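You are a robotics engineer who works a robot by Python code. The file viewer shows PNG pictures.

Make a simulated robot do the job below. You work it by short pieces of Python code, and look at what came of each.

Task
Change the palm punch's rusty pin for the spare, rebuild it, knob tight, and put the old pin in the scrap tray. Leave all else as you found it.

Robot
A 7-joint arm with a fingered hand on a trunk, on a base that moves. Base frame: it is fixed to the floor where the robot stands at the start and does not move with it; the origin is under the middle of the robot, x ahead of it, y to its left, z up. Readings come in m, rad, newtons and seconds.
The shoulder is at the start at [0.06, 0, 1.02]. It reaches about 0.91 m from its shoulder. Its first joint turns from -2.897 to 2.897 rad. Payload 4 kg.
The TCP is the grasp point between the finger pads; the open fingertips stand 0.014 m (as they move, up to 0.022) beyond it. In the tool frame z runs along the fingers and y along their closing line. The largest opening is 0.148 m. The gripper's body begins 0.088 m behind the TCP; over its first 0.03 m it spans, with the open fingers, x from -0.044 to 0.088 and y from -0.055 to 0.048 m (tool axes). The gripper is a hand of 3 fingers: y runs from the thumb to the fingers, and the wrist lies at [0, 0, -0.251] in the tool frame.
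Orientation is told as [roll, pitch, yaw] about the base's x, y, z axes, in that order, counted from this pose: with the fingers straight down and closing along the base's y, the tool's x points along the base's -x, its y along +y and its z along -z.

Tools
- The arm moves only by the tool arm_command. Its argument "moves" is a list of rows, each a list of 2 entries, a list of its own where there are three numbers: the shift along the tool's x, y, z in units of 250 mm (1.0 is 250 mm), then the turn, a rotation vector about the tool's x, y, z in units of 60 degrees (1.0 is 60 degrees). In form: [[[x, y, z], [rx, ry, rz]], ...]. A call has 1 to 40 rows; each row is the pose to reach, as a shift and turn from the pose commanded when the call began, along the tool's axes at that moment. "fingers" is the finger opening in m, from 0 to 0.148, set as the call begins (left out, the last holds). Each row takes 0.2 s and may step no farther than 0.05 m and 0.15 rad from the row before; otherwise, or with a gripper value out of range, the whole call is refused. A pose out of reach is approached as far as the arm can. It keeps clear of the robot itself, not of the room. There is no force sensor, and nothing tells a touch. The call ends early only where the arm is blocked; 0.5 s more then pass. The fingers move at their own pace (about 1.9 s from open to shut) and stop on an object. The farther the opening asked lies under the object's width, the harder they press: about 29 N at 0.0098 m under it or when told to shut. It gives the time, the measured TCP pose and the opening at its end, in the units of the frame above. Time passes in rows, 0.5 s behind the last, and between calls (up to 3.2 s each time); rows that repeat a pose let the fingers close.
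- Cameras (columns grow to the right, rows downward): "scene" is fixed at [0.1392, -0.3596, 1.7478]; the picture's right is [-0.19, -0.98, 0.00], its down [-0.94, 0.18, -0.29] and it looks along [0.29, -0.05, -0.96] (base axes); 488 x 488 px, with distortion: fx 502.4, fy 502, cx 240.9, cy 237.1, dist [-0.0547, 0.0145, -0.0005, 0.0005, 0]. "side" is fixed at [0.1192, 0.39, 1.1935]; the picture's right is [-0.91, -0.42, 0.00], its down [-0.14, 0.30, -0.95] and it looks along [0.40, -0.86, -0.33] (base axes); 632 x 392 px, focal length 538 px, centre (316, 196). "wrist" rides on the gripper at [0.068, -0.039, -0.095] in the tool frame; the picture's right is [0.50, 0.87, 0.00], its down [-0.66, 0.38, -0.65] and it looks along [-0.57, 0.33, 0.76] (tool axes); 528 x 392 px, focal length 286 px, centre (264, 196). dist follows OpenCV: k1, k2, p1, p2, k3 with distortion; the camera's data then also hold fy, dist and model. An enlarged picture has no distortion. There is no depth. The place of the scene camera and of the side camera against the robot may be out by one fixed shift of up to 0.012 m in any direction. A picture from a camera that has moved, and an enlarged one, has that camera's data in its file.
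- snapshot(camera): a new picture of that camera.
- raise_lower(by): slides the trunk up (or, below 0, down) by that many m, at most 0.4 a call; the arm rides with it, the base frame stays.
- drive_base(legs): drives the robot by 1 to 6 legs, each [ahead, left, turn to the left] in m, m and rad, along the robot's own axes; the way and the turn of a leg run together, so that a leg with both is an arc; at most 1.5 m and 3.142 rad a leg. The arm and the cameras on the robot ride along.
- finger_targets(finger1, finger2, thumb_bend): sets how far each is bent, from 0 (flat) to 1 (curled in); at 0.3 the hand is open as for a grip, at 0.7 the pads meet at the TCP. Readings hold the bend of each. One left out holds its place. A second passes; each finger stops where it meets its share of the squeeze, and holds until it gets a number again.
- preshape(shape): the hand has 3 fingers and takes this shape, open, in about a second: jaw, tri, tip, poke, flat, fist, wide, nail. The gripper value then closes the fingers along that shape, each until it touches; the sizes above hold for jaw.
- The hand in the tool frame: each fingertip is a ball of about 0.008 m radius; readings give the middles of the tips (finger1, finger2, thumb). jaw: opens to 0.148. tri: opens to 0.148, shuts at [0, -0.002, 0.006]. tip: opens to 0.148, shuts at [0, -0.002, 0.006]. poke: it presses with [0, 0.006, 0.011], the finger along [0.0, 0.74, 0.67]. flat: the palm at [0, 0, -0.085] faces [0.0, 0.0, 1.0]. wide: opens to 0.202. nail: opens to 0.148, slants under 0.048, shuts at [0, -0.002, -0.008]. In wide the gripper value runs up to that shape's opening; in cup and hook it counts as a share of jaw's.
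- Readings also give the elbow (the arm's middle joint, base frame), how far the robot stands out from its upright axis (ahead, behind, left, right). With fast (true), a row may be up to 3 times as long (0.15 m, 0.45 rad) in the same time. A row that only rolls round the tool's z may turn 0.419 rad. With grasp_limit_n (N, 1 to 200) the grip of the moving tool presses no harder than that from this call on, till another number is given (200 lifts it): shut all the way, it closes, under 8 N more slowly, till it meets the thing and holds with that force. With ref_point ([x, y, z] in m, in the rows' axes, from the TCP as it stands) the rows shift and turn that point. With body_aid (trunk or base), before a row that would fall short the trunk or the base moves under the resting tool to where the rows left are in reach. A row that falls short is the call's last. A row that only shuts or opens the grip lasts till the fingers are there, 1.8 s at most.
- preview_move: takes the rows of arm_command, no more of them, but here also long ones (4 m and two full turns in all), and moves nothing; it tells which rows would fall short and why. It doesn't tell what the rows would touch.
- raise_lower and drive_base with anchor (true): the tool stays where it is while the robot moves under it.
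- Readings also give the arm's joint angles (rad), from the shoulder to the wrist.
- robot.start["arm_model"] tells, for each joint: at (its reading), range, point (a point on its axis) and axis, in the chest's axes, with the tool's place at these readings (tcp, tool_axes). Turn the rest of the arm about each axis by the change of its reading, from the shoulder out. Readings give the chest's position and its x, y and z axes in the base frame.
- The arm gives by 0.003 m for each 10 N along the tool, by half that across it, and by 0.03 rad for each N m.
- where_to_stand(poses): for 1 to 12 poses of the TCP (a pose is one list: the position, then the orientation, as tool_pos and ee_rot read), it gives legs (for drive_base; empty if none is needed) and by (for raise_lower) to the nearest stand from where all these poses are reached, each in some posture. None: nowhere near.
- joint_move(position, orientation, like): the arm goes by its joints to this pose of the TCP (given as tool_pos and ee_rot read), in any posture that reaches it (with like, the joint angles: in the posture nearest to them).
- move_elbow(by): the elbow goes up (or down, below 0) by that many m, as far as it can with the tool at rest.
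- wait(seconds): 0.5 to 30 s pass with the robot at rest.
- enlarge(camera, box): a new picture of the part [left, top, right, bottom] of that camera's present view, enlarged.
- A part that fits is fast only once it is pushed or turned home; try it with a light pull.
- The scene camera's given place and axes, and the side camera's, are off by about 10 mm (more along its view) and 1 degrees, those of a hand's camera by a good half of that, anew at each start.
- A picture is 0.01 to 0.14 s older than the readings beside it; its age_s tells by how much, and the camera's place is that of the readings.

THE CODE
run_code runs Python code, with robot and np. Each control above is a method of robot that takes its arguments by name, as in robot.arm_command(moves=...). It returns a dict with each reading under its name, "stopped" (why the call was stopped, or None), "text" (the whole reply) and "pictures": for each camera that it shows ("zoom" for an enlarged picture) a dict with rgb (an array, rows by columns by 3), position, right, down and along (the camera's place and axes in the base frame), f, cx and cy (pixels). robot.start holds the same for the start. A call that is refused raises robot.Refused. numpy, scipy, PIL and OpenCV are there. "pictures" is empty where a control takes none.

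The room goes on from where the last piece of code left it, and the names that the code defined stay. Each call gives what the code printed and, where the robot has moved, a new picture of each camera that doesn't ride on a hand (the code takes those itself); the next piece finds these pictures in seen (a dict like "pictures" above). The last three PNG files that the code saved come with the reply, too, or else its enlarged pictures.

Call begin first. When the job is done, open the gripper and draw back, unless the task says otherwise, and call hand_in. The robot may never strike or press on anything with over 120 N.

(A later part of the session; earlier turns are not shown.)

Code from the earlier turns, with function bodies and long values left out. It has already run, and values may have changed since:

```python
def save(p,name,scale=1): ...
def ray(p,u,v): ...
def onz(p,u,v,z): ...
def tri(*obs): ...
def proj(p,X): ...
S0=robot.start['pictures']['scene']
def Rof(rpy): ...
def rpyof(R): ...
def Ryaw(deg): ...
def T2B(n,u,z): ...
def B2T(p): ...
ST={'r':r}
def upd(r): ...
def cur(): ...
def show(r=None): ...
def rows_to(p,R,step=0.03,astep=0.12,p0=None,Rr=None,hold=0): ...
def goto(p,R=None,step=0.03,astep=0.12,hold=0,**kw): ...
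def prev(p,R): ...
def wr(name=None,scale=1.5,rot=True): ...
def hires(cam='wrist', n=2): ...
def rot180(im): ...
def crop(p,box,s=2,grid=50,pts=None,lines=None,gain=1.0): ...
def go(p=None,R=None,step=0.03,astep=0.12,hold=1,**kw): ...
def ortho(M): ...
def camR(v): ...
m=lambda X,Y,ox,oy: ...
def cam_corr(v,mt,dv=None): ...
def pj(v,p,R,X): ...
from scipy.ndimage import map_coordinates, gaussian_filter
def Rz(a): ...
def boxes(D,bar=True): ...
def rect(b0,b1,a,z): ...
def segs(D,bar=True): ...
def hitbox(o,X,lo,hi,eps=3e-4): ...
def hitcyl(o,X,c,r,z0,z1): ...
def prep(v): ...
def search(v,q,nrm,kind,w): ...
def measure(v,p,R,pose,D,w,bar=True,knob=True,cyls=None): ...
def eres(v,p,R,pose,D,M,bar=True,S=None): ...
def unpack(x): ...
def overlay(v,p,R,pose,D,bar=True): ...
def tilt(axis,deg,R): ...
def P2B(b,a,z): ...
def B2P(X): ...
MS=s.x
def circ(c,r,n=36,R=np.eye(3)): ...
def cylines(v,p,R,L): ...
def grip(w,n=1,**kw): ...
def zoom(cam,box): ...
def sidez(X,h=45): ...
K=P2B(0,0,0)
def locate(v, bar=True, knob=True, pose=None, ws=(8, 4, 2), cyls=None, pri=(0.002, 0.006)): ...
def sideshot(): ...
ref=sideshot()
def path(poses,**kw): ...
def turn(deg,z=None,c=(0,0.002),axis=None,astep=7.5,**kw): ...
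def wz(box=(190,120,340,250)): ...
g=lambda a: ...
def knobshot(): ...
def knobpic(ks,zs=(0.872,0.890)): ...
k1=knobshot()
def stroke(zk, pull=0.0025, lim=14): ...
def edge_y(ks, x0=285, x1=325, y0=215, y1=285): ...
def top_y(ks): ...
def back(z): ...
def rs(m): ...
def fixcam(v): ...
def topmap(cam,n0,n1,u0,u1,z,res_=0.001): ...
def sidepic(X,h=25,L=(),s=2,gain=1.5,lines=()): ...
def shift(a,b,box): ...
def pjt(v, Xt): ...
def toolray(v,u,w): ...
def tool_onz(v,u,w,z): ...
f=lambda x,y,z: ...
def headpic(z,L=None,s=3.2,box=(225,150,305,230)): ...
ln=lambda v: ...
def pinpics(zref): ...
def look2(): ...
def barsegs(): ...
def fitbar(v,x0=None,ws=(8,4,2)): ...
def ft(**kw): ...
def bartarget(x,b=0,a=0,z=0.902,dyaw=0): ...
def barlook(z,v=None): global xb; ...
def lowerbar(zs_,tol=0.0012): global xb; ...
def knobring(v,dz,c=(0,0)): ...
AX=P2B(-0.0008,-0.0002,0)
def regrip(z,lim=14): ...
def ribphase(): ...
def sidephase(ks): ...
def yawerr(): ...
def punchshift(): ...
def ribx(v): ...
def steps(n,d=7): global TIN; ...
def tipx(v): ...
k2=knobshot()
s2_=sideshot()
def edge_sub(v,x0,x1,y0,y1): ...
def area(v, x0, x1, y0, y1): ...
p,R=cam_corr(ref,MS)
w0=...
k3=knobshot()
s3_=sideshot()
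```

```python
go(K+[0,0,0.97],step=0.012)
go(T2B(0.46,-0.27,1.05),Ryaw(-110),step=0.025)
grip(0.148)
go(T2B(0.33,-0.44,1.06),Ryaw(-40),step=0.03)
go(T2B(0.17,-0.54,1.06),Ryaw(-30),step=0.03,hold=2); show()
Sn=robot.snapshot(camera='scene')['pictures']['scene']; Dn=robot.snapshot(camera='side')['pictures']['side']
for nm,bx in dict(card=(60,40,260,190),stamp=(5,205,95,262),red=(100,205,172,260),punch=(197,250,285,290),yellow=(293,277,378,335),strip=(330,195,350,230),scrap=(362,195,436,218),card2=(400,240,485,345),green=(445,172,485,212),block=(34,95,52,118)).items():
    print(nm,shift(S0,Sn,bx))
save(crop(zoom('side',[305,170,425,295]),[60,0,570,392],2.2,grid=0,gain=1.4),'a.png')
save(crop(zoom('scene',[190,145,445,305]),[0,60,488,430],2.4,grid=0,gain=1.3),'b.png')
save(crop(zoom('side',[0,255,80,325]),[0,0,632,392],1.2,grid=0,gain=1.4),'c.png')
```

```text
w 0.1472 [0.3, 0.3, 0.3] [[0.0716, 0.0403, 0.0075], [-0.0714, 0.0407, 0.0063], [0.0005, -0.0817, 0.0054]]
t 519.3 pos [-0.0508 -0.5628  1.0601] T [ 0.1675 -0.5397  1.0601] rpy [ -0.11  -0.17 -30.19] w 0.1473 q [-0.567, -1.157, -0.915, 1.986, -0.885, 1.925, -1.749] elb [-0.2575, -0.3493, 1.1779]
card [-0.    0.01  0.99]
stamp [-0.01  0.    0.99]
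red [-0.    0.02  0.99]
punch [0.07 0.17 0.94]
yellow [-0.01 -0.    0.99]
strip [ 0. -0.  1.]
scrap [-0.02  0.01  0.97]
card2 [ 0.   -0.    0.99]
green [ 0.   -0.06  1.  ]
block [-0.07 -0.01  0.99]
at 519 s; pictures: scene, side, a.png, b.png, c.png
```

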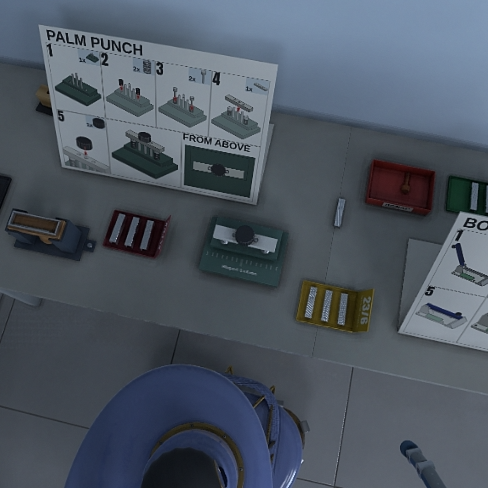

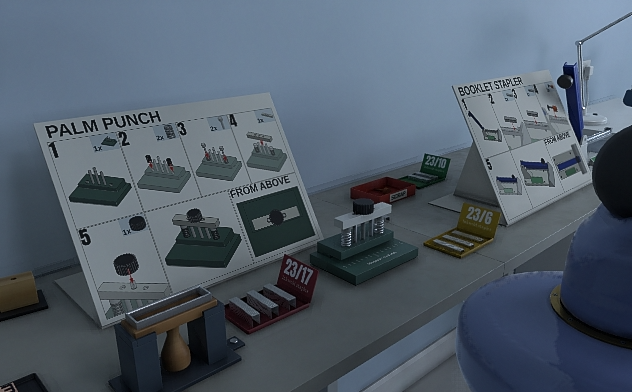

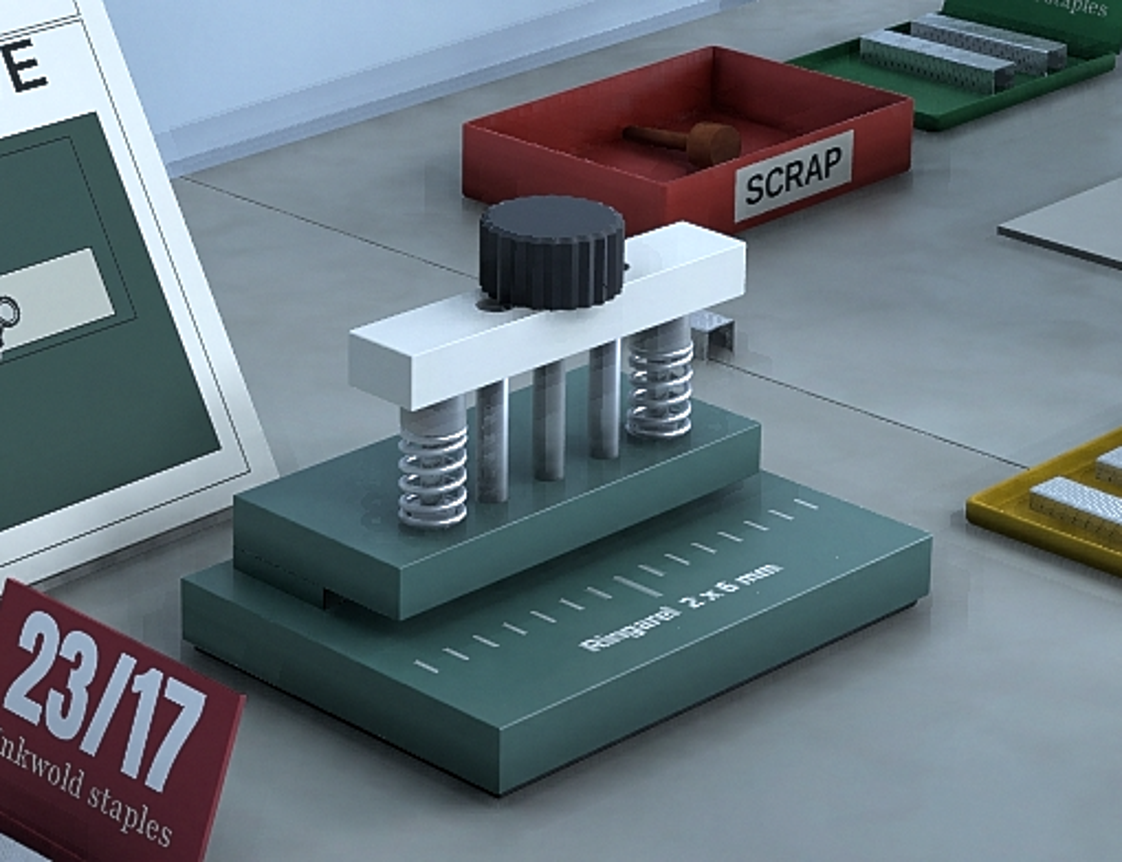

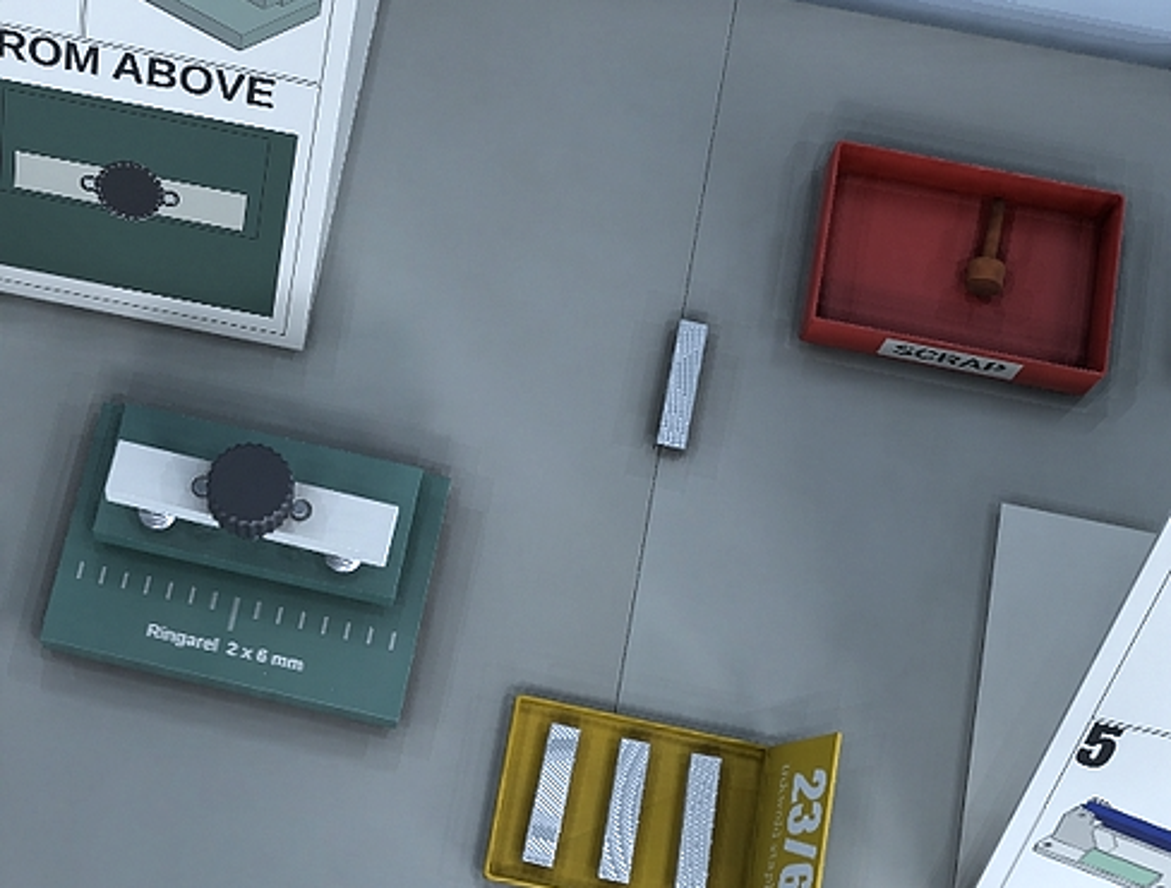

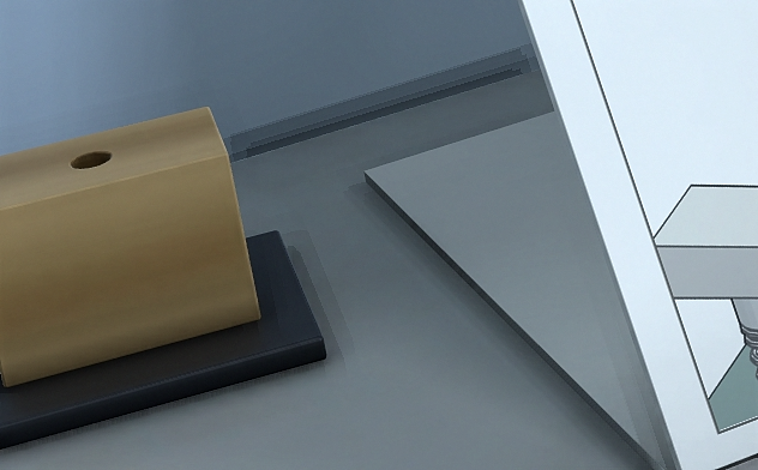

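Request:
hand_in()

```text
Handed in.
```

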